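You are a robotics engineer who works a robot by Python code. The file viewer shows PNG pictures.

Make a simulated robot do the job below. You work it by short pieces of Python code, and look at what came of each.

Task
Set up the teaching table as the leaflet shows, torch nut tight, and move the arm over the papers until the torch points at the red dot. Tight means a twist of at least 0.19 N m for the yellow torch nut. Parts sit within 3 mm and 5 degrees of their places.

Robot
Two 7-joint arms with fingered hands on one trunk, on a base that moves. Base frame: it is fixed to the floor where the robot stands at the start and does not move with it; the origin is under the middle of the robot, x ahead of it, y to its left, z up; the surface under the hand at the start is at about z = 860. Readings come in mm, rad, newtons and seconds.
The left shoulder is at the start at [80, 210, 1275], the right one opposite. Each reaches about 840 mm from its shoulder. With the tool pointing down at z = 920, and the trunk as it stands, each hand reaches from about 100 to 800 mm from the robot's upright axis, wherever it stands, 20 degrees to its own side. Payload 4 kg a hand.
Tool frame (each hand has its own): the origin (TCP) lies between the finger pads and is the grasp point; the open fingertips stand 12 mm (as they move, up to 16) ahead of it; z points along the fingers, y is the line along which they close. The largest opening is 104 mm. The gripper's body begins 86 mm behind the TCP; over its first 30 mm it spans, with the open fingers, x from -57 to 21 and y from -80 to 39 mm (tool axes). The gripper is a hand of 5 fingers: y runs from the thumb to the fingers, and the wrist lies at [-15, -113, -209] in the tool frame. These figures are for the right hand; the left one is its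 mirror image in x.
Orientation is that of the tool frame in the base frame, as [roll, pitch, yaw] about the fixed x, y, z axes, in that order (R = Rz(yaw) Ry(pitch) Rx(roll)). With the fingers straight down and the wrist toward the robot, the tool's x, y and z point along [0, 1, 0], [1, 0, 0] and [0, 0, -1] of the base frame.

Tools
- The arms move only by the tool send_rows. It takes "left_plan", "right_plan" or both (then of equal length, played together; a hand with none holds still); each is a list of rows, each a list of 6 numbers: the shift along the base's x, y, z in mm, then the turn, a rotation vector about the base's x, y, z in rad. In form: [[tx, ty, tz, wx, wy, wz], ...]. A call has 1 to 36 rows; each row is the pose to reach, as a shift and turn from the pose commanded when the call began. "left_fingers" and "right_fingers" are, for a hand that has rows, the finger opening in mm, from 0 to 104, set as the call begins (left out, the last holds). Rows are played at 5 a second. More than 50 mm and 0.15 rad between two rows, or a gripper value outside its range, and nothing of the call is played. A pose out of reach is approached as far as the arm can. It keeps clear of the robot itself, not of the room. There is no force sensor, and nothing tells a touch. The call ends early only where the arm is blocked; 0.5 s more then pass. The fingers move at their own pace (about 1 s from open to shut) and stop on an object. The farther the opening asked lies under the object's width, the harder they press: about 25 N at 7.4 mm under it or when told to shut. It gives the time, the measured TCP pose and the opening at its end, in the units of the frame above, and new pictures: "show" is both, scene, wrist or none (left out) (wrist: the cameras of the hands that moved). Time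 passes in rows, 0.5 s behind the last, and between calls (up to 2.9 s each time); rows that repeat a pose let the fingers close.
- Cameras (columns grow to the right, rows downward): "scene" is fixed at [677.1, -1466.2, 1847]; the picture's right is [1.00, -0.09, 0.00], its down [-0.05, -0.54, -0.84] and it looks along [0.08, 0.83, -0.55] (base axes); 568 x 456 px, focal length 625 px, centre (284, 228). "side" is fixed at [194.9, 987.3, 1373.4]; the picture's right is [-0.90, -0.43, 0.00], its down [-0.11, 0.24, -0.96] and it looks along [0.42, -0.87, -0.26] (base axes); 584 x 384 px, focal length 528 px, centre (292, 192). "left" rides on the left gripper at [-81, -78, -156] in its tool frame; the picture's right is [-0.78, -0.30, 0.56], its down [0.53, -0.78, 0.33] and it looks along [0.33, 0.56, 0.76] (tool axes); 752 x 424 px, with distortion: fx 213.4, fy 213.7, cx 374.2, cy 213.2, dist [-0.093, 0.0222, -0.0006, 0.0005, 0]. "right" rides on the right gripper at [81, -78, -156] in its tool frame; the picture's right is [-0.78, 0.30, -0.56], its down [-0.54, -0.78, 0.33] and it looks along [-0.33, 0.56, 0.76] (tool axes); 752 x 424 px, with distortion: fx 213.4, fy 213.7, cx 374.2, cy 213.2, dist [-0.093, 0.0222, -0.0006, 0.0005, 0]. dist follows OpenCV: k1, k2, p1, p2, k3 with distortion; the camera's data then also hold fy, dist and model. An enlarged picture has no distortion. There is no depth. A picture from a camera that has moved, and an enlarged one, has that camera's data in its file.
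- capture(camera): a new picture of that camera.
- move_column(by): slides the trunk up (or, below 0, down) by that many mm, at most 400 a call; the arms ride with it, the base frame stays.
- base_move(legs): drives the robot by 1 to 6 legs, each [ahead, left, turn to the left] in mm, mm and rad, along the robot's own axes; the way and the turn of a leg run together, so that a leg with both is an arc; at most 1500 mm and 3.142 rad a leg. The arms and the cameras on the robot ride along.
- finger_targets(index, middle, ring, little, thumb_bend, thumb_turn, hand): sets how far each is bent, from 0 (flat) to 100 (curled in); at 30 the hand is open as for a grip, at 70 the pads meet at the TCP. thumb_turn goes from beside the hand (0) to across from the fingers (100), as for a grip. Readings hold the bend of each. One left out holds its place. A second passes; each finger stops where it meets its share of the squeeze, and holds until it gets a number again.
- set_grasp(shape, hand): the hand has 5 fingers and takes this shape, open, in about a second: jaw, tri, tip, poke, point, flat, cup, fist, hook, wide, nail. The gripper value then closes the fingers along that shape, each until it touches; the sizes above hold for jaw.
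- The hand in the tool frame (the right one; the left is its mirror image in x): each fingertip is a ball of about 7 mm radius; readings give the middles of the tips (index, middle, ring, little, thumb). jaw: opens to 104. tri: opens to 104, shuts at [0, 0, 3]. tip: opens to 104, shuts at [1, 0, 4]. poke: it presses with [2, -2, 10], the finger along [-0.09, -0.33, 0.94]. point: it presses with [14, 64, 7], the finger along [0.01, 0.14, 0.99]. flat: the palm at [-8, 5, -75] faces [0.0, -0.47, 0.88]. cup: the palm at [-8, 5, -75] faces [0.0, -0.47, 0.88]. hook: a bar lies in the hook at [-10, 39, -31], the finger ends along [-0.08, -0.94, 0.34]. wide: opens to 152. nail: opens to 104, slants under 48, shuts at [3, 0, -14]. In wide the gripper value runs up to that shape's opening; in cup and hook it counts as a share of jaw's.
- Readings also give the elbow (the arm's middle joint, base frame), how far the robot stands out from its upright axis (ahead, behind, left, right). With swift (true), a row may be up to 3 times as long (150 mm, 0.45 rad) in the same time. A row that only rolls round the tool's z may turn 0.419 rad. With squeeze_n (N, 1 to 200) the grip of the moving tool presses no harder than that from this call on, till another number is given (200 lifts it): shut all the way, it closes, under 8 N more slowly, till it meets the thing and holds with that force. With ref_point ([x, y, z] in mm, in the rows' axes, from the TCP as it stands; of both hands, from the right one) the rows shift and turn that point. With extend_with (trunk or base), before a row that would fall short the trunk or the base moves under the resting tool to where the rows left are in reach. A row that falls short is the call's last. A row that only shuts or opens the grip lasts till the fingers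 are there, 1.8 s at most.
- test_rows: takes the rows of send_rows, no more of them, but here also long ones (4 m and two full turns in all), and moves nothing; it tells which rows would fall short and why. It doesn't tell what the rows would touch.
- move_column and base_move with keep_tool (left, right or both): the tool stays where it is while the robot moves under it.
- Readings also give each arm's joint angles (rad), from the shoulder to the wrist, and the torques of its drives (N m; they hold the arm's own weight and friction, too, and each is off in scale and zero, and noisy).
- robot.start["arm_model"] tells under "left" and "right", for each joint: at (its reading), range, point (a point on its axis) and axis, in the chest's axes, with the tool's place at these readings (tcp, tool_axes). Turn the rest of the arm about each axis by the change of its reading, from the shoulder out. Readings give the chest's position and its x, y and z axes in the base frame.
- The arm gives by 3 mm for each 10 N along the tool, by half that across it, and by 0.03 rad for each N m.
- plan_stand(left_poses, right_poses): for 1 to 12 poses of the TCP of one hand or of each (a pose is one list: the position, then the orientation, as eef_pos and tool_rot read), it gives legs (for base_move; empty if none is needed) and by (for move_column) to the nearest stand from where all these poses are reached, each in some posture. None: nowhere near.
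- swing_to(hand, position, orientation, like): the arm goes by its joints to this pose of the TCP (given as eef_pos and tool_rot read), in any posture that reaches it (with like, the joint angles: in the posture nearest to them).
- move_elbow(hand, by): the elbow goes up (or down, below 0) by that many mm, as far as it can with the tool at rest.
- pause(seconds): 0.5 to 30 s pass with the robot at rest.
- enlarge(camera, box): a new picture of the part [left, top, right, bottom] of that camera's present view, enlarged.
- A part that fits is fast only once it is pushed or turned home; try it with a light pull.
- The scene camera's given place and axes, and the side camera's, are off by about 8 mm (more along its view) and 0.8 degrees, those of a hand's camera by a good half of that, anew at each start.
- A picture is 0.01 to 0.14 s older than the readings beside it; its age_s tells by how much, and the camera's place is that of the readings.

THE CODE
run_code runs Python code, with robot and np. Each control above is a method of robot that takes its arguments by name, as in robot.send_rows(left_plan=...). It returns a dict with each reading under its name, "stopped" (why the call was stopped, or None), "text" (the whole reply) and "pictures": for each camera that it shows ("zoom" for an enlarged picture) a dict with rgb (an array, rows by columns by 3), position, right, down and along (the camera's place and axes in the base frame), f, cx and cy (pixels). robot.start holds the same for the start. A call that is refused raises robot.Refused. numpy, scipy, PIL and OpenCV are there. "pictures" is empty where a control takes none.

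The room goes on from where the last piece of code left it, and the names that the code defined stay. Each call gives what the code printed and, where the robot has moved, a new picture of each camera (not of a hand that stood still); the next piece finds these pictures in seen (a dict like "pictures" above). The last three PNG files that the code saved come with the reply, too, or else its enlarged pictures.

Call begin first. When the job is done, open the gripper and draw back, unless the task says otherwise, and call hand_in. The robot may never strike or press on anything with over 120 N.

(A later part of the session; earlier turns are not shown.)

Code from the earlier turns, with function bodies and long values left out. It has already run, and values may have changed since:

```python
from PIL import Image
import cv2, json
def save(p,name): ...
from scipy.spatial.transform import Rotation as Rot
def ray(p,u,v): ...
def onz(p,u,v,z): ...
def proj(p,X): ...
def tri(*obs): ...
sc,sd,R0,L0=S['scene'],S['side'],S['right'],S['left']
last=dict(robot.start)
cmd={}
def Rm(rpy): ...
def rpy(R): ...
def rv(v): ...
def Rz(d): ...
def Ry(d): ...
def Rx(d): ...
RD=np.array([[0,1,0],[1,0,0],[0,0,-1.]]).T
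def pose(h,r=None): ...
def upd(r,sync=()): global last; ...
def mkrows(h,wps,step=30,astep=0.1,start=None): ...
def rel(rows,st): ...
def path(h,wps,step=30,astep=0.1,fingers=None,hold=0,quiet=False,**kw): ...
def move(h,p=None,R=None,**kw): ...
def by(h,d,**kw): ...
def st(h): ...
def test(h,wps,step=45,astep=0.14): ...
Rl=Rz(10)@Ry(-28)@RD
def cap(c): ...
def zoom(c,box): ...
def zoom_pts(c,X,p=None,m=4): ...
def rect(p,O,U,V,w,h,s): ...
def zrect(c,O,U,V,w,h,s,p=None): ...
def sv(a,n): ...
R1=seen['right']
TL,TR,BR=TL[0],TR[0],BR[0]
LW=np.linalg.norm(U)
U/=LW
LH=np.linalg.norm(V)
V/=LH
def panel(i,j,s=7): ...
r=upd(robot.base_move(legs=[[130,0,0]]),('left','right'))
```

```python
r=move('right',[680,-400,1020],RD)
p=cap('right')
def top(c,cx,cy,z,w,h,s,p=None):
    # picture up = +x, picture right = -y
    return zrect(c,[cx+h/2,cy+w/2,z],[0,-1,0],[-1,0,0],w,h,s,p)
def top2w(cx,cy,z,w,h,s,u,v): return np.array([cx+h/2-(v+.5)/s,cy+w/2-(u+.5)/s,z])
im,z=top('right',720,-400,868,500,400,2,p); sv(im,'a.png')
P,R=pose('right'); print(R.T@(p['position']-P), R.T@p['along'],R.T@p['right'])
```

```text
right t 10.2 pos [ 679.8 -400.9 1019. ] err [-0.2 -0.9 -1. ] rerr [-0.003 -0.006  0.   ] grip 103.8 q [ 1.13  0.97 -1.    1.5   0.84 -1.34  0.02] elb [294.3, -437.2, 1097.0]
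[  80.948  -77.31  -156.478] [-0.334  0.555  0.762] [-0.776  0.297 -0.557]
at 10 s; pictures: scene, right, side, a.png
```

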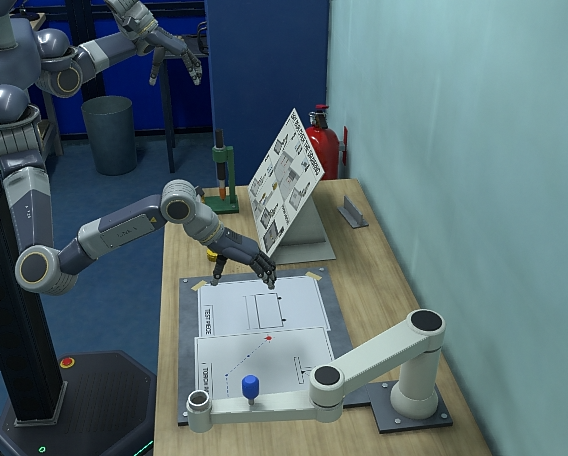

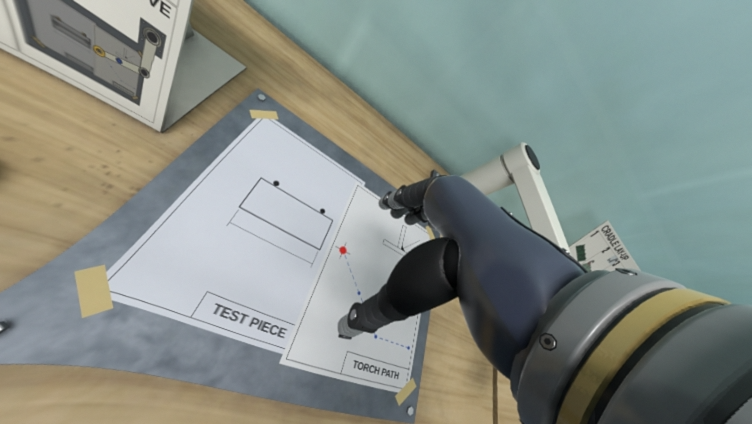

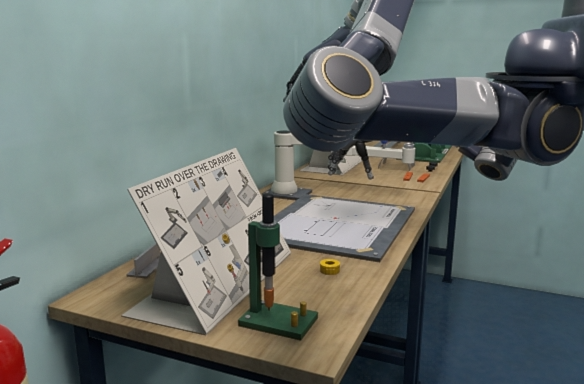

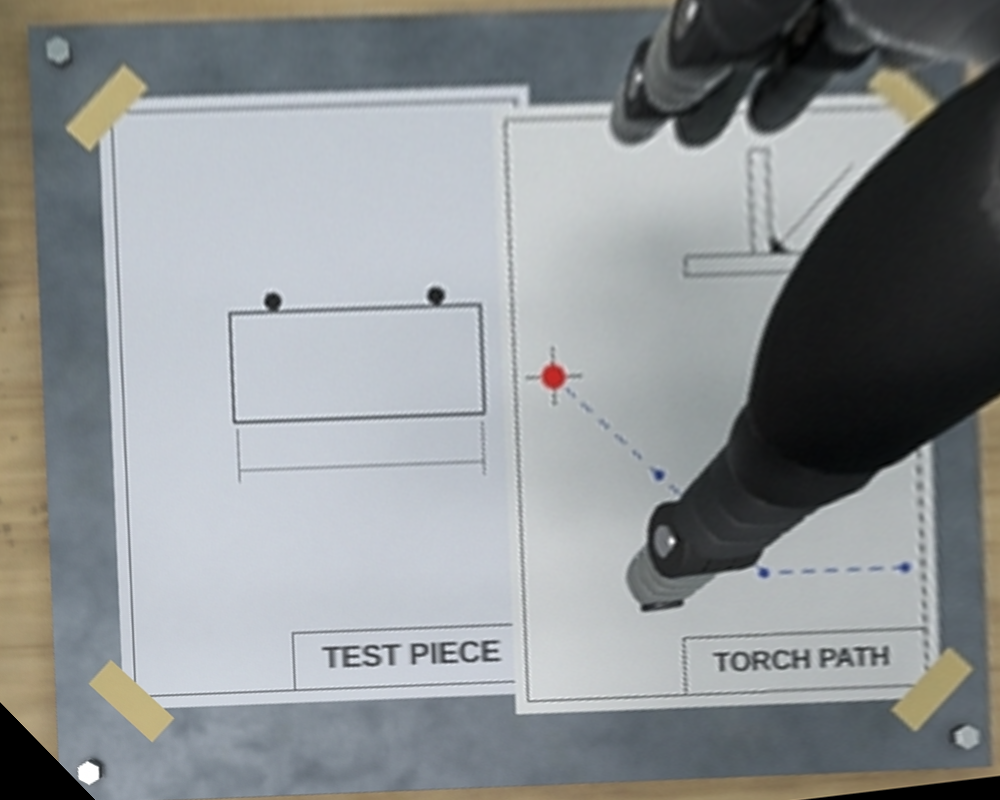

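```python
F={k:top2w(720,-400,868,500,400,2,*uv) for k,uv in dict(h1=(273,301),h2=(435,295),red=(553,377),b1=(659,474),b2=(763,572),b3=(905,567)).items()}
print(F)
def meta(p): return {k:v for k,v in p.items() if k!='rgb'}
def blob(c,name,p,X,w=26):
    uv=proj(p,X); H,W=p['rgb'].shape[:2]
    if not(15<uv[0]<W-15 and 15<uv[1]<H-15) or (X-p['position'])@p['along']<30: return None
    s=8
    im,z=top(c,X[0],X[1],X[2],w,w,s,p); f=cv2.GaussianBlur(im,(0,0),1.0).astype(float)
    g=f[...,1]; bg=np.percentile(g,80)
    if bg<110: return None
    fg=np.percentile(g,0.7)
    m=(g<(bg+fg)/2).astype(np.uint8)
    k=int(dict(h=5,r=7,b=3)[name[0]]*s)|1
    m=cv2.morphologyEx(m,cv2.MORPH_OPEN,cv2.getStructuringElement(cv2.MORPH_ELLIPSE,(k,k)))
    n,lab,stt,cen=cv2.connectedComponentsWithStats(m)
    if n!=2: return None
    d=2*np.sqrt(stt[1,4]/np.pi)/s
    lo,hi=dict(h=(7,11),r=(9.5,14),b=(3.5,7))[name[0]]
    x0,y0,ww,hh=stt[1,:4]
    if not lo<d<hi or x0==0 or y0==0 or x0+ww>=m.shape[1] or y0+hh>=m.shape[0] or abs(ww-hh)>1.5*s: return None
    Xw=top2w(X[0],X[1],X[2],w,w,s,*cen[1]); o=z['position']; dd=Xw-o
    cdir=np.array([dd@z['right'],dd@z['down'],dd@z['along']]); 
    return dict(name=name,cdir=cdir/np.linalg.norm(cdir),d=d,Xw=Xw,im=im)
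views=[]
def collect(c):
    p=cap(c); ob=[b for b in (blob(c,k,p,X) for k,X in F.items()) if b]
    views.append(dict(c=c,p=meta(p),pose=pose(c),cmd=cmd[c],obs=ob,q=last[c+'_joint angles'],chest=(last['chest position'],last['chest axes'])))
    P,R=pose(c)
    print(c,np.round(R.T@(p['position']-P),1),[(b['name'],np.round(b['Xw'][:2],1).tolist(),round(b['d'],1)) for b in ob])
collect('right')
for P,R in [([700,-420,940],RD),([720,-330,950],Rz(-20)@RD),([650,-470,960],Rz(35)@RD),([700,-450,1000],Rz(65)@RD),([600,-420,950],Ry(-25)@RD),([690,-380,1060],Rz(15)@Ry(10)@RD),([690,-440,1000],Rx(25)@RD)]:
    move('right',P,R,hold=1); collect('right')
```

```text
{'h1': array([ 769.25, -286.75,  868.  ]), 'h2': array([ 772.25, -367.75,  868.  ]), 'red': array([ 731.25, -426.75,  868.  ]), 'b1': array([ 682.75, -479.75,  868.  ]), 'b2': array([ 633.75, -531.75,  868.  ]), 'b3': array([ 636.25, -602.75,  868.  ])}
right [  80.9  -77.3 -156.5] [('h1', [769.3, -287.0], np.float64(8.9)), ('h2', [772.2, -368.7], np.float64(9.0)), ('red', [731.6, -427.4], np.float64(12.3)), ('b3', [636.3, -603.4], np.float64(5.1))]
right t 11.5 pos [ 698.  -420.   940.2] err [-2.   0.   0.2] rerr [-0.002  0.001  0.001] grip 103.8 q [ 1.11  0.88 -1.04  1.3   0.81 -1.13 -0.11] elb [292.0, -416.8, 1075.7]
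right [  81.5  -77.7 -155.5] [('h1', [770.3, -284.7], np.float64(9.0)), ('h2', [773.1, -367.3], np.float64(9.1)), ('red', [732.0, -426.5], np.float64(12.4)), ('b2', [633.1, -532.2], np.float64(5.3)), ('b3', [635.8, -603.3], np.float64(5.2))]
right t 12.9 pos [ 719.1 -332.3  950.1] err [-0.9 -2.3  0.1] rerr [-0.002 -0.004 -0.001] grip 103.8 q [ 0.88  0.83 -1.07  1.45  0.37 -1.3   0.59] elb [332.7, -386.2, 1065.8]
right [  81.3  -78.8 -156.9] [('h1', [766.8, -287.9], np.float64(9.0)), ('h2', [769.9, -369.9], np.float64(9.1)), ('b2', [630.8, -533.6], np.float64(5.2))]
right t 15.5 pos [ 650.3 -470.9  962.1] err [ 0.3 -0.9  2.1] rerr [-0.002 -0.006  0.   ] grip 103.8 q [ 1.19  1.03 -0.98  1.04  1.35 -1.37 -1.01] elb [285.2, -454.1, 1109.7]
right [  79.9  -77.8 -156.3] [('h1', [773.3, -285.1], np.float64(8.9)), ('h2', [775.9, -367.8], np.float64(9.0)), ('red', [734.9, -427.0], np.float64(12.4)), ('b1', [685.3, -480.4], np.float64(5.3)), ('b3', [638.6, -604.9], np.float64(5.2))]
right t 17.3 pos [ 699.3 -450.  1000.2] err [-0.7  0.   0.2] rerr [ 0.002 -0.002 -0.   ] grip 103.8 q [ 0.83  1.32 -0.9   0.45  1.51 -1.62 -1.59] elb [391.3, -432.6, 1186.0]
right [  80.2  -77.8 -156.1] [('h1', [772.0, -285.3], np.float64(8.9)), ('h2', [774.8, -367.7], np.float64(9.0)), ('red', [734.1, -426.8], np.float64(12.4)), ('b1', [684.8, -480.0], np.float64(5.3)), ('b2', [635.7, -533.1], np.float64(5.3))]
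right t 20.8 pos [ 600.9 -419.6  950.2] err [0.9 0.4 0.2] rerr [-0.004  0.001 -0.001] grip 103.8 q [ 1.62  0.21 -0.9   1.76  0.88 -1.04 -0.78] elb [190.0, -259.4, 978.8]
right [  79.6  -79.3 -155.3] [('h1', [773.8, -286.4], np.float64(9.0)), ('h2', [776.1, -368.8], np.float64(9.1)), ('red', [734.6, -428.0], np.float64(12.4)), ('b1', [684.7, -480.9], np.float64(5.3))]
right t 22.9 pos [ 691.1 -381.2 1060.3] err [ 1.1 -1.2  0.3] rerr [-0.002  0.001  0.001] grip 103.8 q [ 0.91  1.13 -0.82  1.28  0.96 -1.6  -0.23] elb [358.6, -428.7, 1136.4]
right [  81.7  -78.3 -154.8] [('h1', [768.9, -287.4], np.float64(8.9)), ('h2', [771.9, -368.9], np.float64(9.0)), ('red', [731.4, -427.5], np.float64(12.3)), ('b3', [636.3, -603.5], np.float64(5.1))]
right t 25.0 pos [ 690.4 -442.5 1001.9] err [ 0.4 -2.5  1.9] rerr [-0.005 -0.001 -0.004] grip 103.8 q [ 1.04  0.95 -0.63  1.04  1.15 -1.4  -0.3 ] elb [315.3, -420.4, 1091.0]
right [  81.   -78.7 -156.3] [('h1', [768.8, -284.2], np.float64(8.9)), ('h2', [771.8, -366.1], np.float64(9.0)), ('red', [731.3, -424.9], np.float64(12.3)), ('b2', [633.6, -530.6], np.float64(5.2)), ('b3', [636.4, -601.4], np.float64(5.1))]
at 25 s; pictures: scene, right, side, 093_zoom.png, 094_zoom.png, 095_zoom.png
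```

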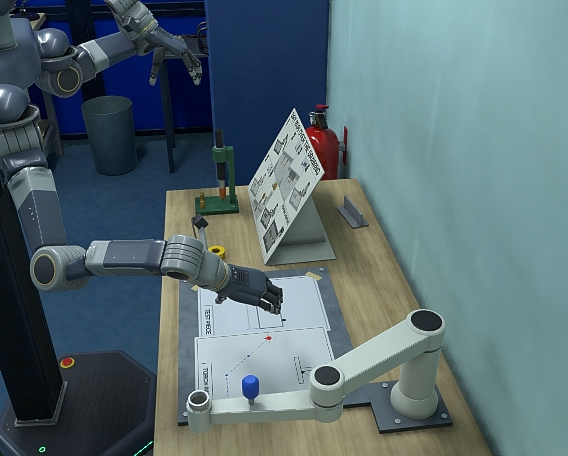

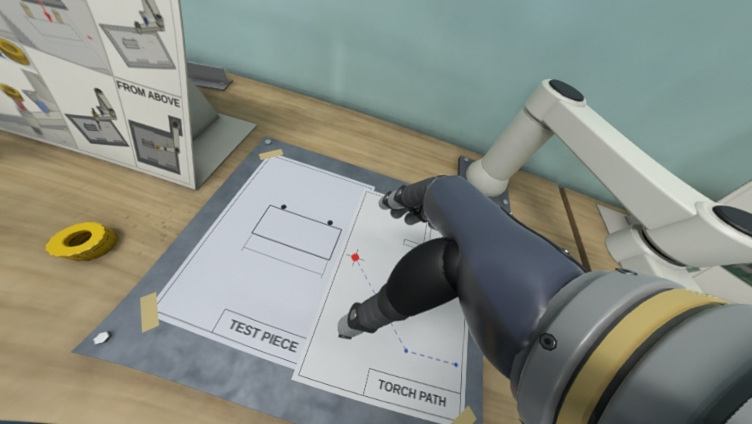

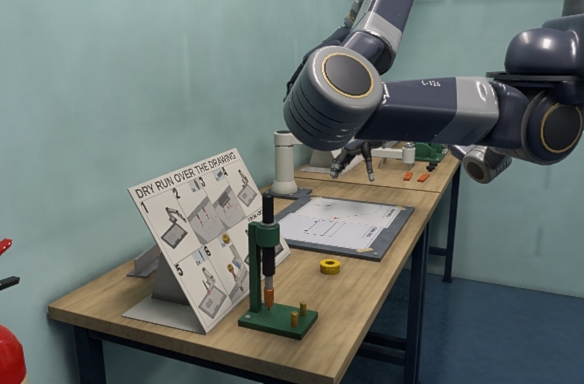

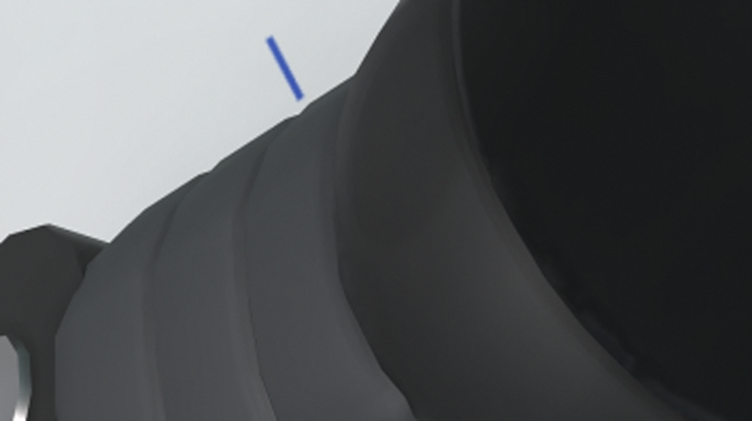

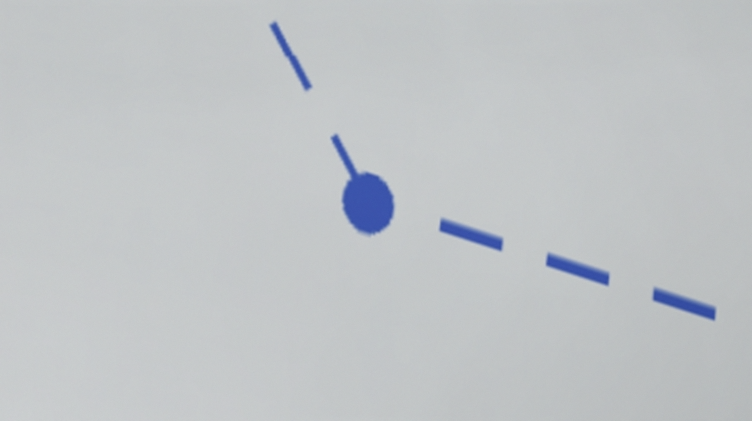

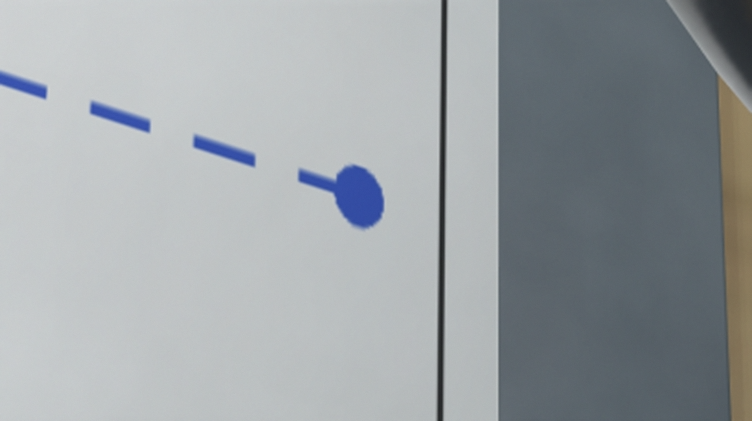

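```python
move('right',[560,-560,1220],RD)
test('left',[([600,-200,1230],Rz(-25)@RD),([660,-260,1020],Rz(-25)@RD),([680,-260,950],Rz(-10)@RD),([660,-280,960],Rz(-60)@RD)])
path('left',[([600,-200,1230],Rz(-25)@RD),([660,-260,1020],Rz(-25)@RD)],hold=1); collect('left'); sv(cap('left')['rgb'],'a.png')
```

```text
right t 27.6 pos [ 560.2 -561.  1224.3] err [ 0.2 -1.   4.3] rerr [-0.006 -0.004 -0.001] grip 103.8 q [ 1.33  1.38 -0.55  1.26  1.16 -1.8  -0.34] elb [265.8, -494.8, 1199.7]
every row is in reach
left fingertips at the last pose, as now bent (base frame): [[682.0, -333.0, 957.0], [697.0, -326.0, 956.0], [713.0, -318.0, 960.0], [724.0, -308.0, 979.0], [629.0, -229.0, 958.0]]
left t 33.1 pos [ 656.6 -262.4 1020.8] err [-3.4 -2.4  0.8] rerr [-0.002 -0.004 -0.   ] grip 103.7 q [-0.46  1.47 -1.54  0.8   0.95 -1.1   0.97] elb [486.3, 93.1, 1240.7]
left [ -79.8  -77.5 -154.6] [('h1', [767.4, -281.6], np.float64(8.7)), ('h2', [770.7, -361.7], np.float64(8.8)), ('b1', [683.8, -471.9], np.float64(5.1)), ('b2', [636.4, -524.0], np.float64(5.1))]
at 33 s; pictures: scene, right, left, side, a.png
```

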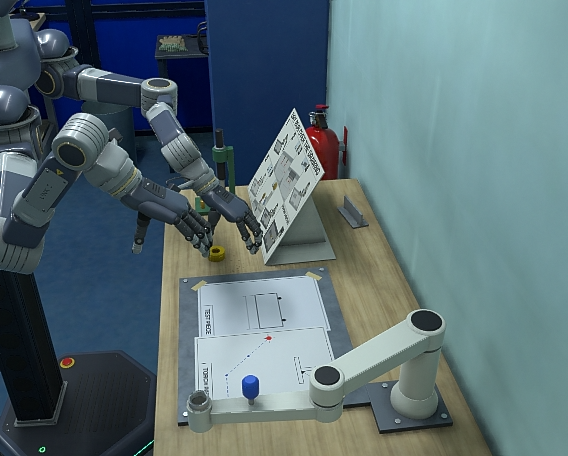

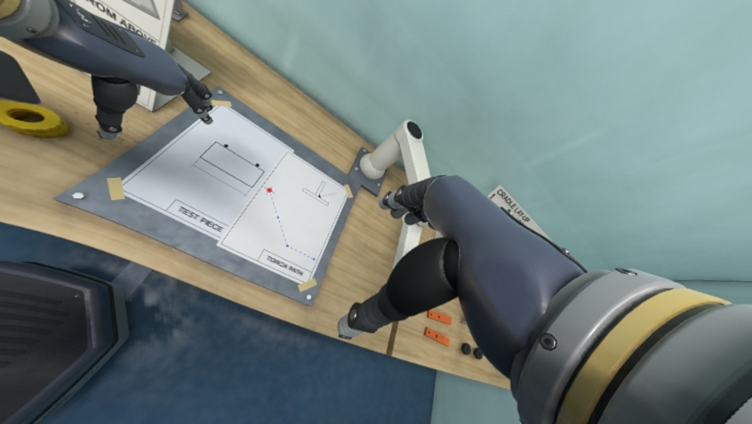

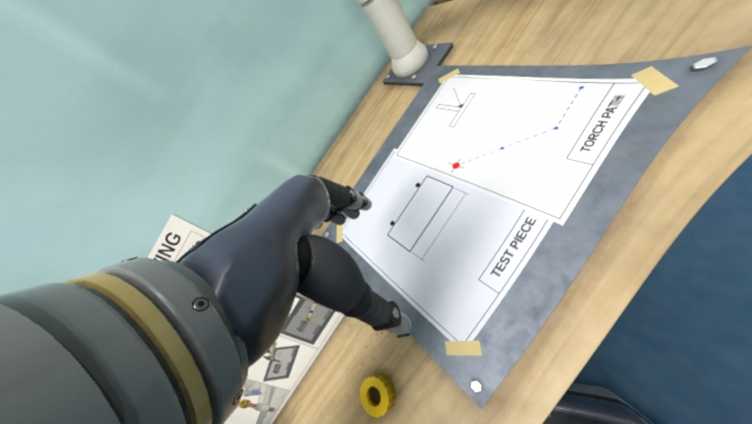

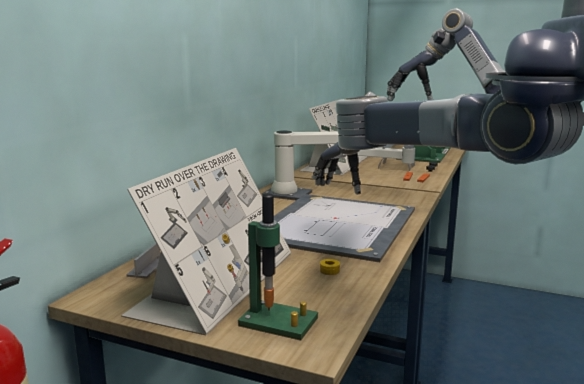

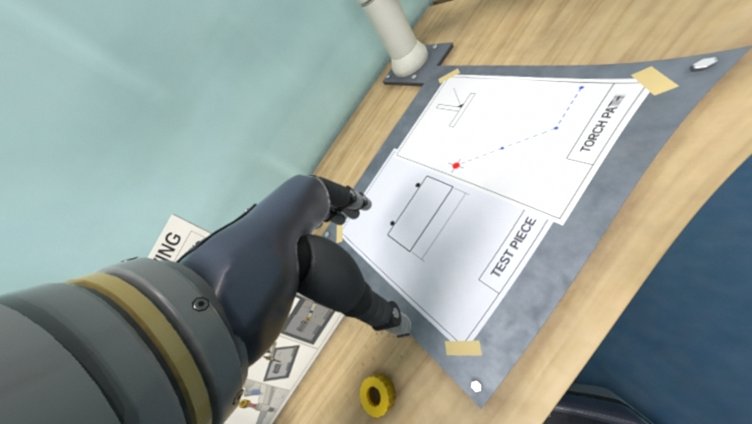

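```python
def blob(c,name,p,X,w=34):
    uv=proj(p,X); H,W=p['rgb'].shape[:2]
    if not(15<uv[0]<W-15 and 15<uv[1]<H-15) or (X-p['position'])@p['along']<30: return None
    s=8
    im,z=top(c,X[0],X[1],X[2],w,w,s,p); f=cv2.GaussianBlur(im,(0,0),1.0).astype(float)
    g=f[...,1]; bg=np.percentile(g,80)
    if bg<110: return None
    fg=np.percentile(g,0.5)
    m=(g<(bg+fg)/2).astype(np.uint8)
    k=int(dict(h=5,r=7,b=3)[name[0]]*s)|1
    m=cv2.morphologyEx(m,cv2.MORPH_OPEN,cv2.getStructuringElement(cv2.MORPH_ELLIPSE,(k,k)))
    n,lab,stt,cen=cv2.connectedComponentsWithStats(m)
    for i in range(1,n):
        d=2*np.sqrt(stt[i,4]/np.pi)/s
        lo,hi=dict(h=(8,10),r=(11,13.5),b=(4.3,6.2))[name[0]]
        x0,y0,ww,hh=stt[i,:4]
        if not lo<d<hi or x0==0 or y0==0 or x0+ww>=m.shape[1] or y0+hh>=m.shape[0] or abs(ww-hh)>1.2*s: continue
        Xw=top2w(X[0],X[1],X[2],w,w,s,*cen[i]); o=z['position']; dd=Xw-o
        cdir=np.array([dd@z['right'],dd@z['down'],dd@z['along']])
        return dict(name=name,cdir=cdir/np.linalg.norm(cdir),d=d,Xw=Xw,im=im)
views.pop(); collect('left')
for P,R in [([680,-260,945],Rz(-15)@RD),([650,-260,960],Rz(-55)@RD),([660,-270,1000],Rz(-80)@RD),([600,-240,945],Rz(-30)@Ry(-22)@RD),([640,-240,1070],Rz(-30)@Ry(8)@RD),([640,-220,1000],Rz(-20)@Rx(-25)@RD),([650,-280,980],Rz(5)@RD)]:
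    r=move('left',P,R,hold=1); collect('left')
    if r['stopped']: break
sv(cap('left')['rgb'],'a.png')
```

```text
left [ -79.8  -77.5 -154.6] [('h1', [767.4, -281.6], np.float64(8.7)), ('h2', [770.7, -361.7], np.float64(8.8)), ('red', [731.4, -419.6], np.float64(12.0)), ('b1', [683.8, -471.9], np.float64(5.1)), ('b2', [636.4, -523.9], np.float64(5.1)), ('b3', [639.6, -593.0], np.float64(5.0))]
left t 34.4 pos [ 676.8 -261.9  946.1] err [-3.2 -1.9  1.1] rerr [ 0.001 -0.006 -0.002] grip 103.7 q [-0.59  1.35 -1.55  0.54  0.86 -1.02  1.1 ] elb [463.5, 61.3, 1209.1]
left [ -80.1  -77.4 -157.1] [('h1', [767.3, -283.3], np.float64(8.8)), ('h2', [770.5, -363.7], np.float64(8.8)), ('red', [731.0, -421.8], np.float64(12.0)), ('b1', [683.3, -474.2], np.float64(5.1)), ('b2', [635.8, -526.4], np.float64(5.1))]
left t 36.2 pos [ 647.6 -260.3  960.4] err [-2.4 -0.3  0.4] rerr [-0.002  0.001  0.002] grip 103.7 q [-0.36  1.32 -1.48  0.78  1.17 -0.82  0.26] elb [487.3, 125.2, 1198.3]
left [ -81.7  -76.7 -156. ] [('h1', [771.3, -284.7], np.float64(8.8)), ('red', [734.0, -422.9], np.float64(12.1)), ('b1', [685.7, -474.7], np.float64(5.1)), ('b2', [637.8, -526.1], np.float64(5.1)), ('b3', [640.9, -594.4], np.float64(5.0))]
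left t 37.8 pos [ 657.6 -271.4 1000.1] err [-2.4 -1.4  0.1] rerr [-0.005 -0.001  0.   ] grip 103.7 q [-0.47  1.37 -1.23  0.46  1.53 -0.98 -0.61] elb [477.5, 94.1, 1210.9]
left [ -81.3  -77.6 -155.4] [('h2', [774.6, -363.1], np.float64(8.9)), ('b1', [686.9, -472.6], np.float64(5.1)), ('b2', [639.3, -523.9], np.float64(5.0)), ('b3', [642.7, -592.5], np.float64(5.0))]
left t 40.4 pos [ 597.6 -240.3  944.4] err [-2.4 -0.3 -0.6] rerr [-0.003 -0.004  0.003] grip 103.7 q [-0.25  1.01 -1.51  1.31  0.   -1.07  1.37] elb [459.5, 165.0, 1111.9]
left [ -80.4  -76.8 -156.9] [('h1', [768.0, -282.8], np.float64(8.6)), ('h2', [770.7, -362.3], np.float64(8.7)), ('red', [731.3, -420.0], np.float64(11.9)), ('b1', [683.7, -472.0], np.float64(5.0)), ('b2', [636.4, -523.7], np.float64(5.0)), ('b3', [639.3, -591.5], np.float64(5.0))]
left t 42.3 pos [ 637.2 -240.  1069.5] err [-2.8  0.  -0.5] rerr [ 0.001  0.    -0.002] grip 103.7 q [-0.45  1.44 -1.17  0.82  0.88 -1.37  0.68] elb [483.9, 94.9, 1228.2]
left [ -81.6  -76.4 -155.6] [('h1', [765.3, -282.1], np.float64(8.7)), ('h2', [768.7, -361.9], np.float64(8.8)), ('red', [729.5, -419.7], np.float64(12.0)), ('b1', [682.0, -471.8], np.float64(5.1)), ('b2', [634.6, -523.8], np.float64(5.1)), ('b3', [638.0, -592.7], np.float64(5.0))]
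left t 44.4 pos [ 638.3 -221.   998.5] err [-1.7 -1.  -1.5] rerr [ 0.001 -0.001  0.001] grip 103.7 q [-0.13  1.06 -1.15  1.21  0.68 -1.01  1.03] elb [468.5, 193.6, 1122.5]
left [ -79.7  -75.8 -156.2] [('h1', [766.6, -285.1], np.float64(8.1)), ('h2', [770.0, -364.4], np.float64(8.7)), ('red', [730.6, -421.9], np.float64(12.0)), ('b1', [682.8, -473.7], np.float64(5.1)), ('b2', [635.3, -525.4], np.float64(5.1)), ('b3', [638.3, -594.0], np.float64(5.0))]
left t 46.5 pos [ 650.1 -281.   979.8] err [ 0.1 -1.  -0.2] rerr [-0.001 -0.001 -0.004] grip 103.7 q [-0.83  1.36 -1.19  0.31  0.52 -1.28  1.33] elb [419.0, 6.6, 1208.3]
left [ -81.3  -78.6 -155. ] [('h1', [764.2, -285.8], np.float64(8.7)), ('h2', [767.7, -366.0], np.float64(8.8)), ('red', [728.6, -424.1], np.float64(12.0)), ('b1', [681.1, -476.6], np.float64(5.1)), ('b2', [633.6, -529.1], np.float64(5.1))]
at 46 s; pictures: scene, left, side, a.png
```

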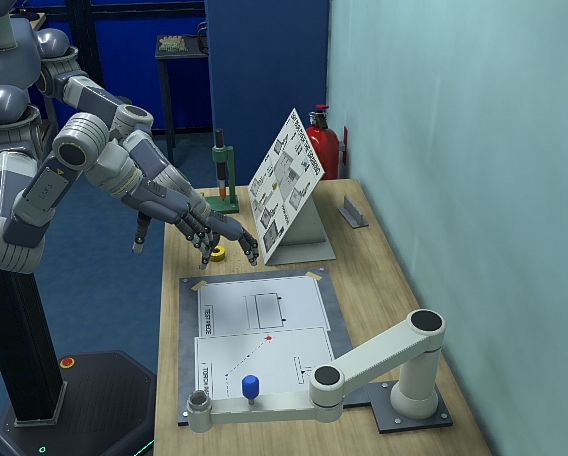

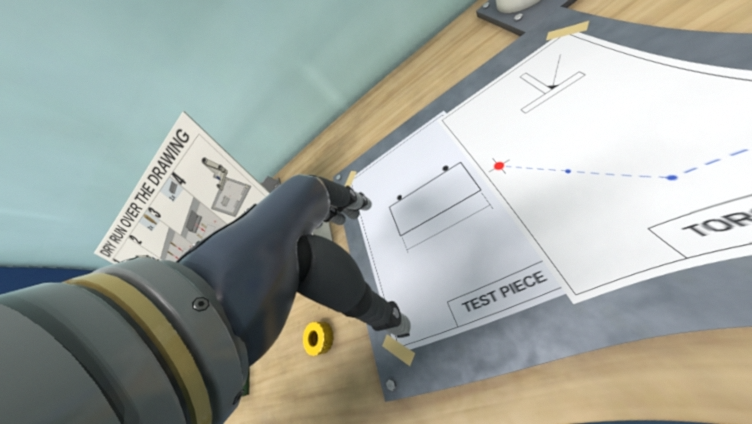

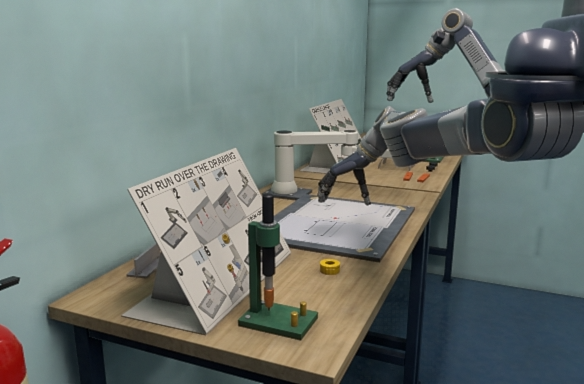

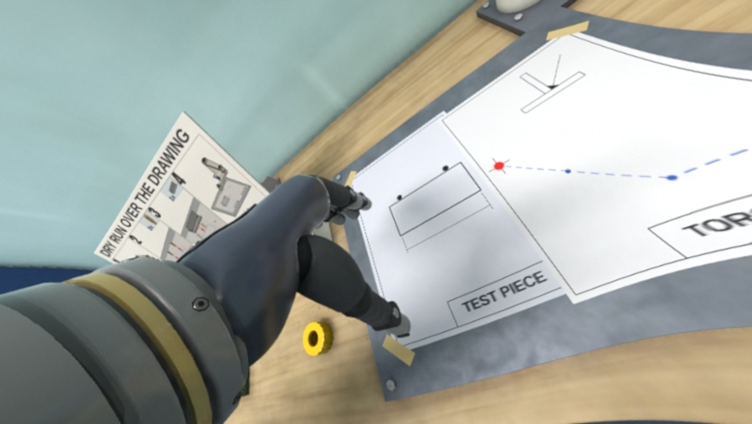

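```python
from scipy.optimize import least_squares
names=list(F)
def camR(p):
    M=np.array([p['right'],p['down'],p['along']],float).T
    u,s,vt=np.linalg.svd(M); return u@vt
for v in views:
    P,R=v['pose']; print(v['c'],np.round(Rot.from_matrix(R.T@camR(v['p'])).as_rotvec(),4),np.round(R.T@(v['p']['position']-P),1), np.round(v['cmd'][1].T@(v['p']['position']-v['cmd'][0]),1))
def fit(sp=0.8,sr=0.002,fs=False):
    def unpack(x):
        return dict(right=x[0:6],left=x[6:12]),x[12],x[13:25].reshape(6,2),x[25:27],x[27:].reshape(-1,6)
    def res(x):
        m,z,xy,ff,dv=unpack(x); out=[]
        for v,d in zip(views,dv):
            Rc=camR(v['p']); mm=m[v['c']]
            o=v['p']['position']+d[:3]+Rc@mm[:3]; Q=rv(d[3:])@Rc@rv(mm[3:])
            k=1+ff[0 if v['c']=='right' else 1]
            for b in v['obs']:
                if b['name'][0]=='h' and b['d']<8.5: continue
                X=np.r_[xy[names.index(b['name'])],z]; c=Q.T@(X-o); c=c*[k,k,1]; c/=np.linalg.norm(c)
                out+=list((c-b['cdir'])/0.0006)
            out+=list(d[:3]/sp)+list(d[3:]/sr)
        for mm in m.values(): out+=list(mm[:3]/4)+list(mm[3:]/0.008)
        out+=list(ff/(0.01 if fs else 1e-6))
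        return np.array(out)
    x0=np.r_[np.zeros(12),868,np.array([F[k][:2] for k in names]).ravel(),0,0,np.zeros(6*len(views))]
    s=least_squares(res,x0,x_scale='jac'); cov=np.linalg.inv(s.jac.T@s.jac); sg=np.sqrt(np.diag(cov))
    m,z,xy,ff,dv=unpack(s.x)
    print('cost',2*s.cost,len(s.fun)-len(x0)); print(m,sg[:6]); print('z',z,sg[12],'f',ff,sg[25:27]); print(xy,sg[13:15]); print('dv rms',np.sqrt((dv**2).mean(0))*[1,1,1,1e3,1e3,1e3])
    return m,z,xy,dv
fit(fs=True)
mount,zp,xy,dv=fit()
print(np.c_[dv[:,:3],dv[:,3:]*1e3])
```

```text
right [-0.674  0.67   2.506] [  80.9  -77.3 -156.5] [  80.5  -78.4 -154.8]
right [-0.674  0.676  2.507] [  81.5  -77.7 -155.5] [  81.7  -79.7 -155.6]
right [-0.673  0.672  2.508] [  81.3  -78.8 -156.9] [  78.9  -79.5 -156.6]
right [-0.671  0.672  2.508] [  79.9  -77.8 -156.3] [  79.8  -78.7 -157.7]
right [-0.672  0.674  2.507] [  80.2  -77.8 -156.1] [  81.   -78.5 -156. ]
right [-0.674  0.675  2.506] [  79.6  -79.3 -155.3] [  80.5  -78.4 -154.8]
right [-0.676  0.67   2.505] [  81.7  -78.3 -154.8] [  80.5  -77.4 -155.2]
right [-0.67   0.672  2.505] [  81.   -78.7 -156.3] [  80.6  -78.4 -158.5]
left [-0.673 -0.674 -2.507] [ -79.8  -77.5 -154.6] [ -83.3  -80.3 -155. ]
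left [-0.674 -0.669 -2.506] [ -80.1  -77.4 -157.1] [ -83.1  -81.1 -157.5]
left [-0.673 -0.67  -2.506] [ -81.7  -76.7 -156. ] [ -83.6  -77.7 -156.5]
left [-0.673 -0.668 -2.507] [ -81.3  -77.6 -155.4] [ -83.9  -77.4 -155.1]
left [-0.673 -0.672 -2.508] [ -80.4  -76.8 -156.9] [ -82.1  -79.3 -156.7]
left [-0.67  -0.671 -2.51 ] [ -81.6  -76.4 -155.6] [ -83.   -78.7 -154.7]
left [-0.67  -0.674 -2.507] [ -79.7  -75.8 -156.2] [ -80.6  -77.1 -154.1]
left [-0.672 -0.672 -2.508] [ -81.3  -78.6 -155. ] [ -81.8  -79.  -154.8]
cost 24.241062623043987 218
{'right': array([-1.031, -2.164,  4.609,  0.001, -0.   , -0.012]), 'left': array([-0.682, -0.806,  0.209,  0.011,  0.002, -0.007])} [1.007 0.956 1.689 0.002 0.002 0.003]
z 871.6541632492496 1.147809715783983 f [-0.    -0.001] [0.004 0.004]
[[ 767.557 -287.142]
 [ 771.402 -366.892]
 [ 732.427 -424.776]
 [ 684.937 -477.063]
 [ 637.561 -529.283]
 [ 640.956 -599.067]] [0.684 0.704]
dv rms [0.287 0.438 0.263 0.622 0.738 0.822]
cost 24.296816286290102 218
{'right': array([-1.033, -2.144,  4.659,  0.001, -0.   , -0.012]), 'left': array([-0.545, -0.815,  0.045,  0.011,  0.002, -0.007])} [1.002 0.952 1.433 0.002 0.002 0.003]
z 871.6600365012276 1.1474617653613934 f [-0. -0.] [0. 0.]
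[[ 767.517 -287.198]
 [ 771.369 -366.914]
 [ 732.415 -424.781]
 [ 684.943 -477.057]
 [ 637.584 -529.271]
 [ 640.99  -599.027]] [0.658 0.655]
dv rms [0.291 0.438 0.26  0.626 0.74  0.818]
[[-0.18   0.383  0.176  0.542  0.215  0.255]
 [-0.115 -0.79   0.013 -1.08   0.365  0.395]
 [ 0.293  0.12   0.086 -0.243 -0.088  0.614]
 [ 0.125  0.158 -0.137  0.27  -0.151  0.552]
 [ 0.154  0.214 -0.611 -0.328  0.359  0.21 ]
 [ 0.229  0.382  0.005  0.463 -0.295  0.679]
 [-0.084  0.011  0.156  0.015  0.049 -0.405]
 [-0.337 -0.314  0.172 -0.78   0.518 -1.387]
 [-0.405 -0.685  0.059 -0.72   0.468 -1.074]
 [-0.07  -0.272 -0.231 -0.801  0.503 -0.09 ]
 [-0.119  0.674 -0.301 -0.057  1.166  1.574]
 [ 0.259 -0.375  0.302 -0.977 -0.821 -0.288]
 [ 0.125 -0.415 -0.155 -0.203 -0.015 -0.695]
 [ 0.3    0.018  0.508  0.301 -1.526 -1.074]
 [-0.651  0.078 -0.222  0.254  1.592 -0.638]
 [ 0.478  0.811  0.18   1.197 -0.841  1.198]]
at 46 s; pictures: none, as the robot has not moved
```

```python
mount,zp,xy,dv=fit(0.45,0.001)
for k,q in zip(names,xy): F[k]=np.r_[q,zp]
NOM={}
for c in ('left','right'):
    vs=[v for v in views if v['c']==c]
    Rn=Rot.from_matrix([v['pose'][1].T@camR(v['p']) for v in vs]).mean().as_matrix()
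    print(c,np.mean([v['pose'][1].T@(v['p']['position']-v['pose'][0]) for v in vs],0),Rn.T)
a=np.array([[-0.776,0.297,-0.5565],[-0.535,-0.777,0.3317],[-0.334,0.555,0.762]]);u,s,vt=np.linalg.svd(a);NOM['right']=(np.array([81,-78,-156.]),(u@vt).T)
Mx=np.diag([-1,1,1.]);NOM['left']=(Mx@NOM['right'][0],Mx@NOM['right'][1]@Mx)
print(NOM['left'][1].T)
FIX={}
def corr(c,p):
    p=dict(p); p['raw']=(np.array(p['position'],float),camR(p)); p['c']=c
    mm=mount.get(c)
    if mm is not None:
        Rc=camR(p); Q=Rc@rv(mm[3:]); p['position']=p['position']+Rc@mm[:3]; p['right'],p['down'],p['along']=Q.T
    return p
def cap(c): return corr(c,robot.capture(camera=c)['pictures'][c])
def zoom(c,box): return corr(c,robot.enlarge(camera=c,box=[int(round(b)) for b in box])['pictures']['zoom'])
def toolc(p):
    o,Rc=p['raw']; t,Rn=NOM[p['c']]; R=Rc@Rn.T; return o-R@t,R
def vcam(p,X,half,n=600,up=(0,0,1)):
    # virtual upright camera centred on X, +-half mm
    o=np.array(p['position'],float); a=np.array(X,float)-o; D=np.linalg.norm(a); a/=D
    r=np.cross(a,up); r/=np.linalg.norm(r); d=np.cross(a,r); f=n/2*D/half
    return dict(position=o,right=r,down=d,along=a,f=f,cx=n/2-.5,cy=n/2-.5,D=D,c=p.get('c'),raw=p.get('raw'))
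def look(c,X,half,n=600,up=(0,0,1),p=None):
    p=p or cap(c); v=vcam(p,X,half,n,up); X=np.array(X,float)
    im,z=zrect(c,X-v['right']*half-v['down']*half,v['right'],v['down'],2*half,2*half,(n+1e-6)/2/half,p)
    v['rgb']=im; return v
def grid(v,step=100):
    im=v['rgb'].copy() if isinstance(v,dict) else v.copy()
    for x in range(0,im.shape[1],step):
        cv2.line(im,(x,0),(x,8),(255,0,0),1); cv2.putText(im,str(x),(x+2,18),0,0.35,(255,0,0),1)
    for y in range(step,im.shape[0],step):
        cv2.line(im,(0,y),(8,y),(255,0,0),1); cv2.putText(im,str(y),(10,y+4),0,0.35,(255,0,0),1)
    return im
def drawc(im,p,C,r,col=(255,0,255),ax=(0,0,1),n=48):
    ax=np.array(ax,float); e1=np.cross(ax,[1,0.1,0]);e1/=np.linalg.norm(e1);e2=np.cross(ax,e1)
    t=np.linspace(0,2*np.pi,n,endpoint=False); uv=proj(p,np.array(C)+r*(np.outer(np.cos(t),e1)+np.outer(np.sin(t),e2)))
    for q in uv: cv2.circle(im,(int(round(q[0]*16)),int(round(q[1]*16))),12,col,-1,cv2.LINE_AA,4)
    return im
def drawl(im,p,pts,col=(255,0,255),closed=False):
    uv=proj(p,pts); cv2.polylines(im,[np.round(uv*16).astype(np.int32)],closed,col,1,cv2.LINE_AA,4); return im
path('left',[([560,-200,1100],RD),([470,60,1180],RD),([470,230,1050],RD)],hold=1)
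p=cap('left'); print(toolc(p)[0])
pv1=look('left',[585,178,890],70,900,p=p); sv(grid(pv1),'a.png')
```

```text
cost 57.15700777631944 218
{'right': array([-1.059, -2.264,  4.954,  0.001, -0.   , -0.013]), 'left': array([-0.478, -0.781,  0.351,  0.011,  0.002, -0.008])} [0.716 0.666 0.937 0.002 0.002 0.002]
z 871.6245972411054 0.7035922549391639 f [-0. -0.] [0. 0.]
[[ 767.527 -287.122]
 [ 771.476 -366.769]
 [ 732.628 -424.655]
 [ 685.235 -476.967]
 [ 637.954 -529.213]
 [ 641.463 -598.968]] [0.398 0.395]
dv rms [0.298 0.425 0.225 0.546 0.583 0.632]
left [ -80.727  -77.106 -155.838] [[-0.777 -0.296  0.556]
 [ 0.534 -0.777  0.332]
 [ 0.333  0.555  0.762]]
right [  80.757  -78.222 -155.955] [[-0.776  0.296 -0.556]
 [-0.535 -0.776  0.333]
 [-0.333  0.556  0.761]]
[[-0.776 -0.297  0.556]
 [ 0.535 -0.777  0.332]
 [ 0.334  0.555  0.762]]
left t 51.5 pos [ 469.5  177.4 1089.2] err [ -0.5 -52.6  39.2] rerr [-0.004 -0.001 -0.002] grip 103.7 q [ 1.16  1.59 -1.41  2.52  1.08 -1.5   1.36] elb [311.2, 492.0, 1278.1]
[ 469.617  179.184 1088.392]
at 51 s; pictures: scene, left, side, a.png
```

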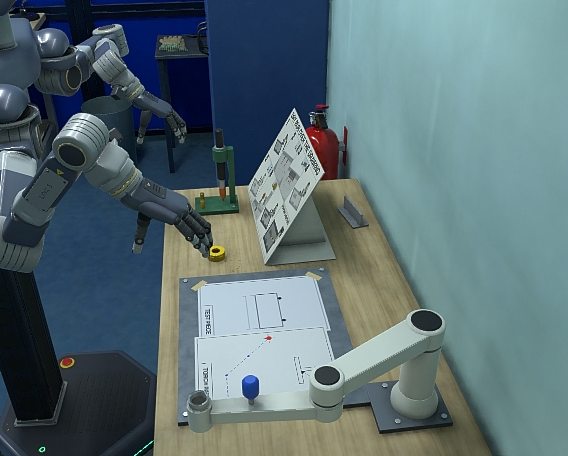

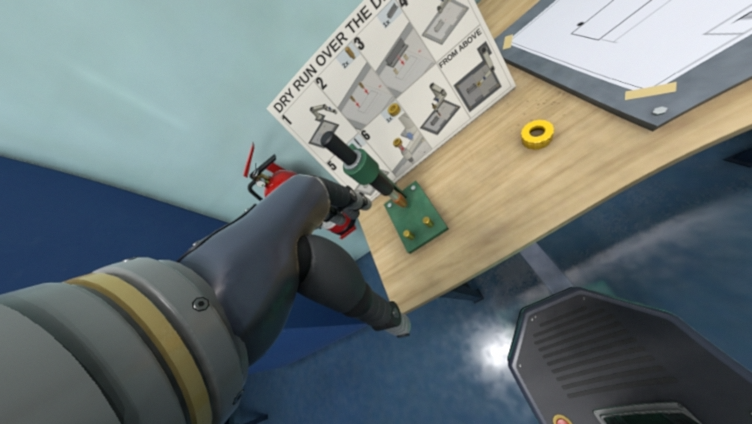

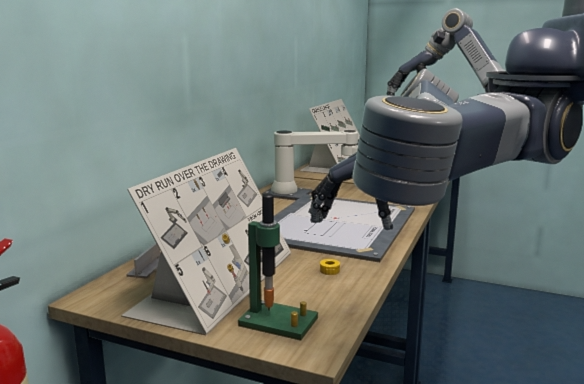

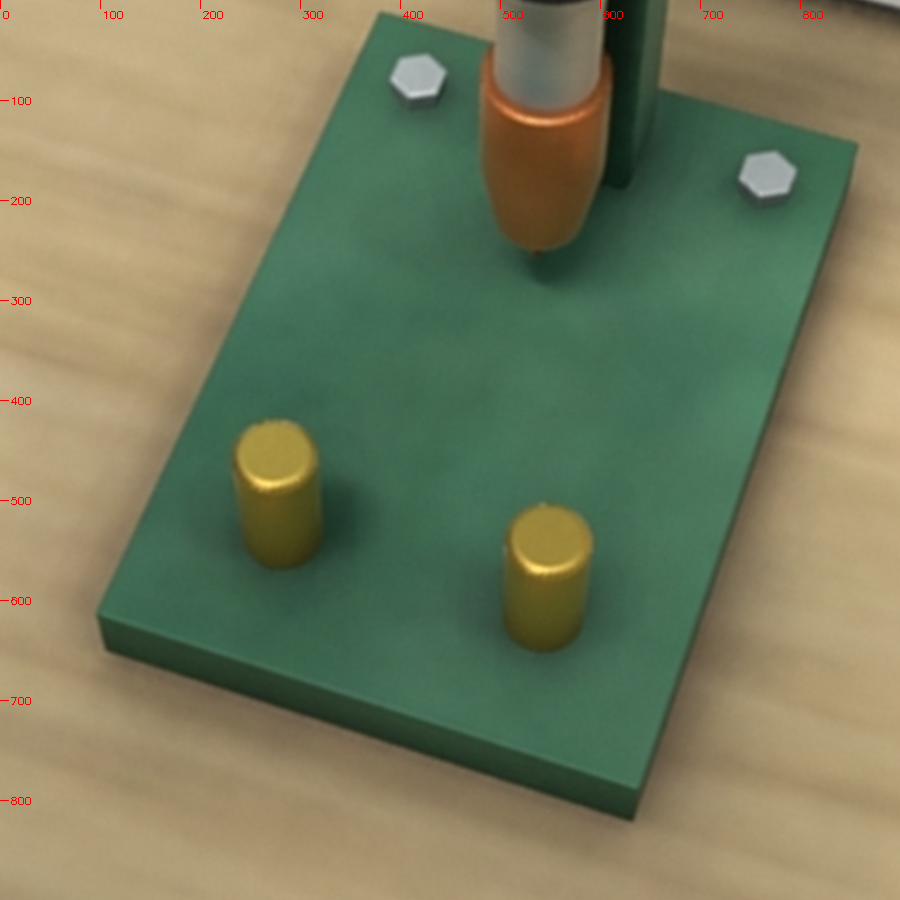

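```python
def path(h,wps,step=30,astep=0.1,fingers=None,hold=0,quiet=False,tol=7,**kw):
    rows=mkrows(h,wps,step,astep); rows+= [rows[-1]]*hold
    while rows:
        ch,rows=rows[:36],rows[36:]
        a={h+'_plan':rel(ch,cmd[h])}
        if fingers is not None: a[h+'_fingers']=float(fingers)
        r=robot.send_rows(**a,**kw); upd(r)
        cmd[h]=ch[-1]; P,R=pose(h)
        r['bad']=False
        if r['stopped'] or 'short' in r['text'] or np.linalg.norm(P-cmd[h][0])>tol or np.linalg.norm(Rot.from_matrix(R@cmd[h][1].T).as_rotvec())>0.05:
            print('!!', [l for l in r['text'].split('\n') if not l.startswith(('left_','right_','chest','trunk','robot x','stands','time'))]); st(h); r['bad']=True
            if r['stopped'] or 'short' in r['text']: cmd[h]=pose(h)
            break
    if not quiet: st(h)
    return r
def sync(h):
    cmd[h]=toolc(cap(h))
sync('left'); sync('right')
r=move('left',[480,330,1250],RD); print(r['text'])
move('right',[560,-200,1100],RD)
for shp in ('tip','tri'):
    upd(robot.set_grasp(shape=shp,hand='right'))
    for g in (60,30,12,0):
        by('right',[0,0,0],fingers=g,hold=3,quiet=True); print(shp,g,last['right_grip_width'],last['right_fingertips'],last['right_bend'])
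```

```text
left t 54.3 pos [ 479.4  328.7 1247.8] err [-0.6 -1.3 -2.2] rerr [ 0.005 -0.002 -0.002] grip 103.7 q [ 1.63  1.62 -0.78  2.09  1.7  -1.66  0.51] elb [177.0, 508.2, 1285.9]
time: 54.3
left_eef_pos: [479.4, 328.7, 1247.8]
left_tool_rot: [3.14, -0.005, 1.569]
left_grip_width: 103.7
left_shape: jaw
left_bend: [30.0, 30.0, 30.0, 30.0, 30.0, 97.0]
left_fingertips: [[-5.0, 57.9, 3.4], [10.8, 58.3, 4.2], [28.3, 60.3, 0.2], [42.9, 56.3, -19.2], [-0.3, -59.0, 1.9]]
left_joint angles: [1.63, 1.623, -0.778, 2.089, 1.705, -1.658, 0.513]
left_joint torques: [0.94, 7.82, 3.52, -2.71, -0.37, 0.6, 0.01]
left_elbow: [177.0, 508.2, 1285.9]
right_eef_pos: [559.2, -559.8, 1224.3]
right_tool_rot: [3.136, 0.004, 1.572]
right_grip_width: 103.8
right_shape: jaw
right_bend: [30.0, 30.0, 30.0, 30.0, 30.0, 97.0]
right_fingertips: [[6.9, 58.1, 3.0], [-10.7, 58.4, 4.1], [-27.6, 59.7, -0.1], [-43.4, 56.4, -18.8], [-0.3, -59.4, 2.0]]
right_joint angles: [1.332, 1.354, -0.557, 1.278, 1.157, -1.791, -0.344]
right_joint torques: [-0.46, 14.14, 3.18, 2.49, 0.3, 0.94, -0.13]
right_elbow: [263.8, -493.3, 1208.1]
left joints allow a turn about the tool's z of: [1.745, -0.349]
trunk travel left (down, up): [-650.0, 190.0]
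robot x, y, heading: [127.5, 1.2, -0.005]
stands out: [509.0, 270.0, 574.0, 621.0]
chest position: [129.7, -0.5, 1285.4]
chest axes: [[1.0, -0.0024, -0.0015], [0.0024, 1.0, 0.0004], [0.0015, -0.0004, 1.0]]
right t 58.2 pos [ 559.7 -199.2 1094.2] err [-0.3  0.8 -5.8] rerr [-0.002 -0.001  0.003] grip 103.8 q [ 0.96  1.02 -1.14  2.2   0.74 -1.79  0.77] elb [334.7, -422.9, 1119.2]
tip 60 59.1 [[0.0, 37.2, 4.9], [-8.5, -3.9, -47.4], [-24.7, -6.4, -55.2], [-36.3, -7.7, -61.7], [0.0, -38.8, 3.7]] [47.0, 93.0, 95.0, 96.0, 47.0, 100.0]
tip 30 30.0 [[0.4, 21.6, 4.0], [-9.4, -3.9, -47.1], [-24.7, -6.4, -55.2], [-36.0, -7.9, -61.5], [-0.4, -22.3, 2.9]] [59.0, 93.0, 95.0, 96.0, 59.0, 100.0]
tip 12 12.8 [[1.3, 12.5, 4.1], [-8.6, -4.0, -45.5], [-24.7, -6.4, -55.2], [-36.0, -7.9, -61.5], [-0.5, -13.9, 2.4]] [65.0, 93.0, 95.0, 96.0, 66.0, 100.0]
tip 0 0.0 [[1.9, 4.5, 3.5], [-9.9, -3.2, -52.5], [-25.1, -7.0, -61.3], [-36.4, -7.7, -67.2], [-3.1, -3.0, 1.8]] [70.0, 97.0, 99.0, 100.0, 70.0, 100.0]
tri 60 61.3 [[8.2, 37.1, 4.3], [-8.8, 36.4, 4.0], [-24.5, -7.1, -55.4], [-35.9, -8.2, -62.1], [0.2, -38.5, 3.8]] [47.0, 47.0, 95.0, 96.0, 46.0, 100.0]
tri 30 28.9 [[9.7, 22.6, 3.7], [-8.0, 22.4, 4.3], [-24.5, -7.1, -55.4], [-37.2, -7.6, -62.4], [0.3, -22.5, 2.7]] [58.0, 59.0, 95.0, 96.0, 60.0, 100.0]
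tri 12 12.7 [[9.3, 12.8, 4.2], [-8.6, 12.4, 4.4], [-24.5, -7.1, -55.4], [-35.8, -8.4, -62.0], [0.4, -13.9, 2.7]] [65.0, 66.0, 95.0, 96.0, 65.0, 100.0]
tri 0 0.0 [[8.3, 3.2, 4.3], [-10.3, 2.3, 2.6], [-25.5, -7.9, -62.6], [-36.1, -8.7, -67.6], [-0.1, -0.3, 1.2]] [71.0, 72.0, 100.0, 100.0, 71.0, 100.0]
at 74 s; pictures: scene, right, left, side
```

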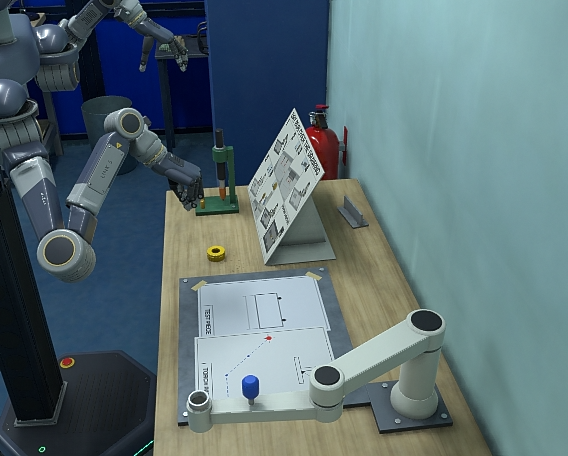

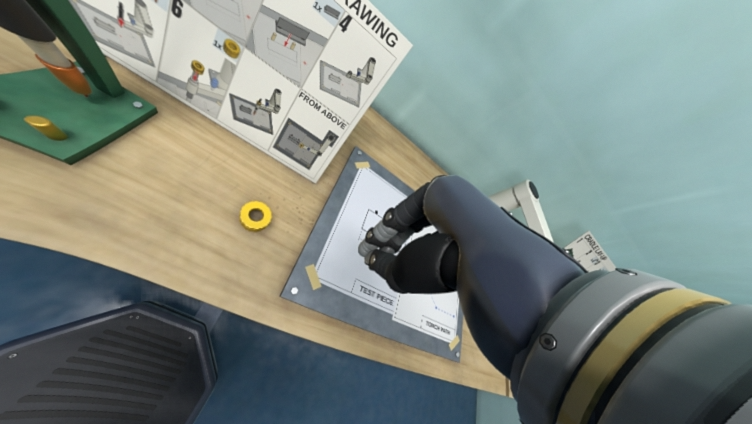

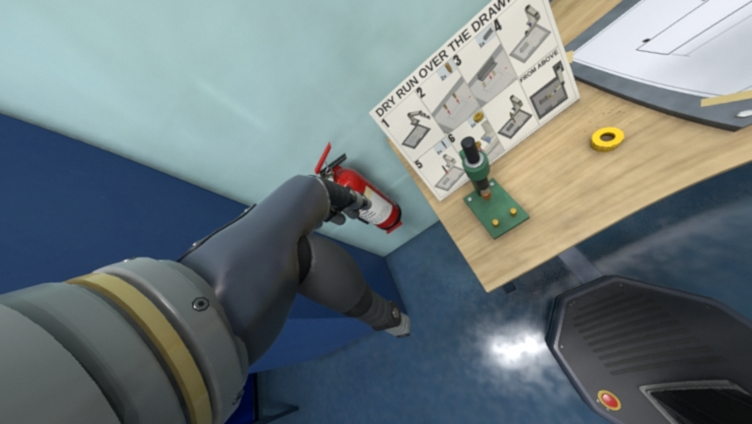

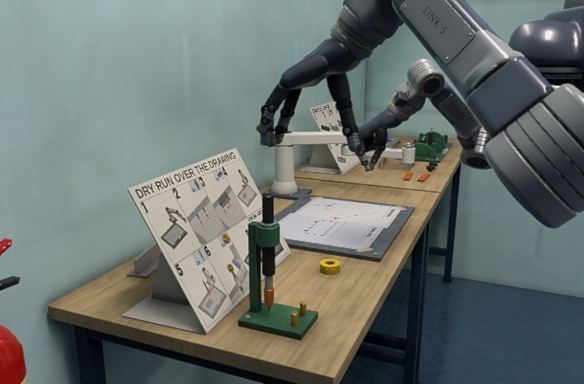

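```python
cmd['right']=(cmd['right'][0]+[0,0,-4.3],cmd['right'][1])
move('left',[480,430,1250],RD)
RA=Rz(-30)@RD
r=path('right',[([530,-50,1050],Rz(-10)@RD),([530,130,990],RA)],fingers=34,hold=1)
p=cap('right'); print(toolc(p)[0])
pv2=look('right',[585,178,890],70,900,p=p); sv(grid(pv2),'a.png')
```

```text
left t 75.2 pos [ 479.8  430.3 1249.7] err [-0.2  0.3 -0.3] rerr [-0.    -0.003 -0.004] grip 103.7 q [ 1.72  1.51 -0.79  1.85  1.64 -1.69  0.13] elb [152.3, 501.2, 1256.7]
right t 78.5 pos [531.  132.2 991.8] err [1.  2.2 1.8] rerr [-0.003  0.003  0.002] grip 34.9 q [-0.39  1.41 -1.68  1.32  0.93 -1.83  2.22] elb [490.7, -116.4, 1243.4]
[530.361 132.027 990.672]
at 78 s; pictures: scene, right, left, side, a.png
```

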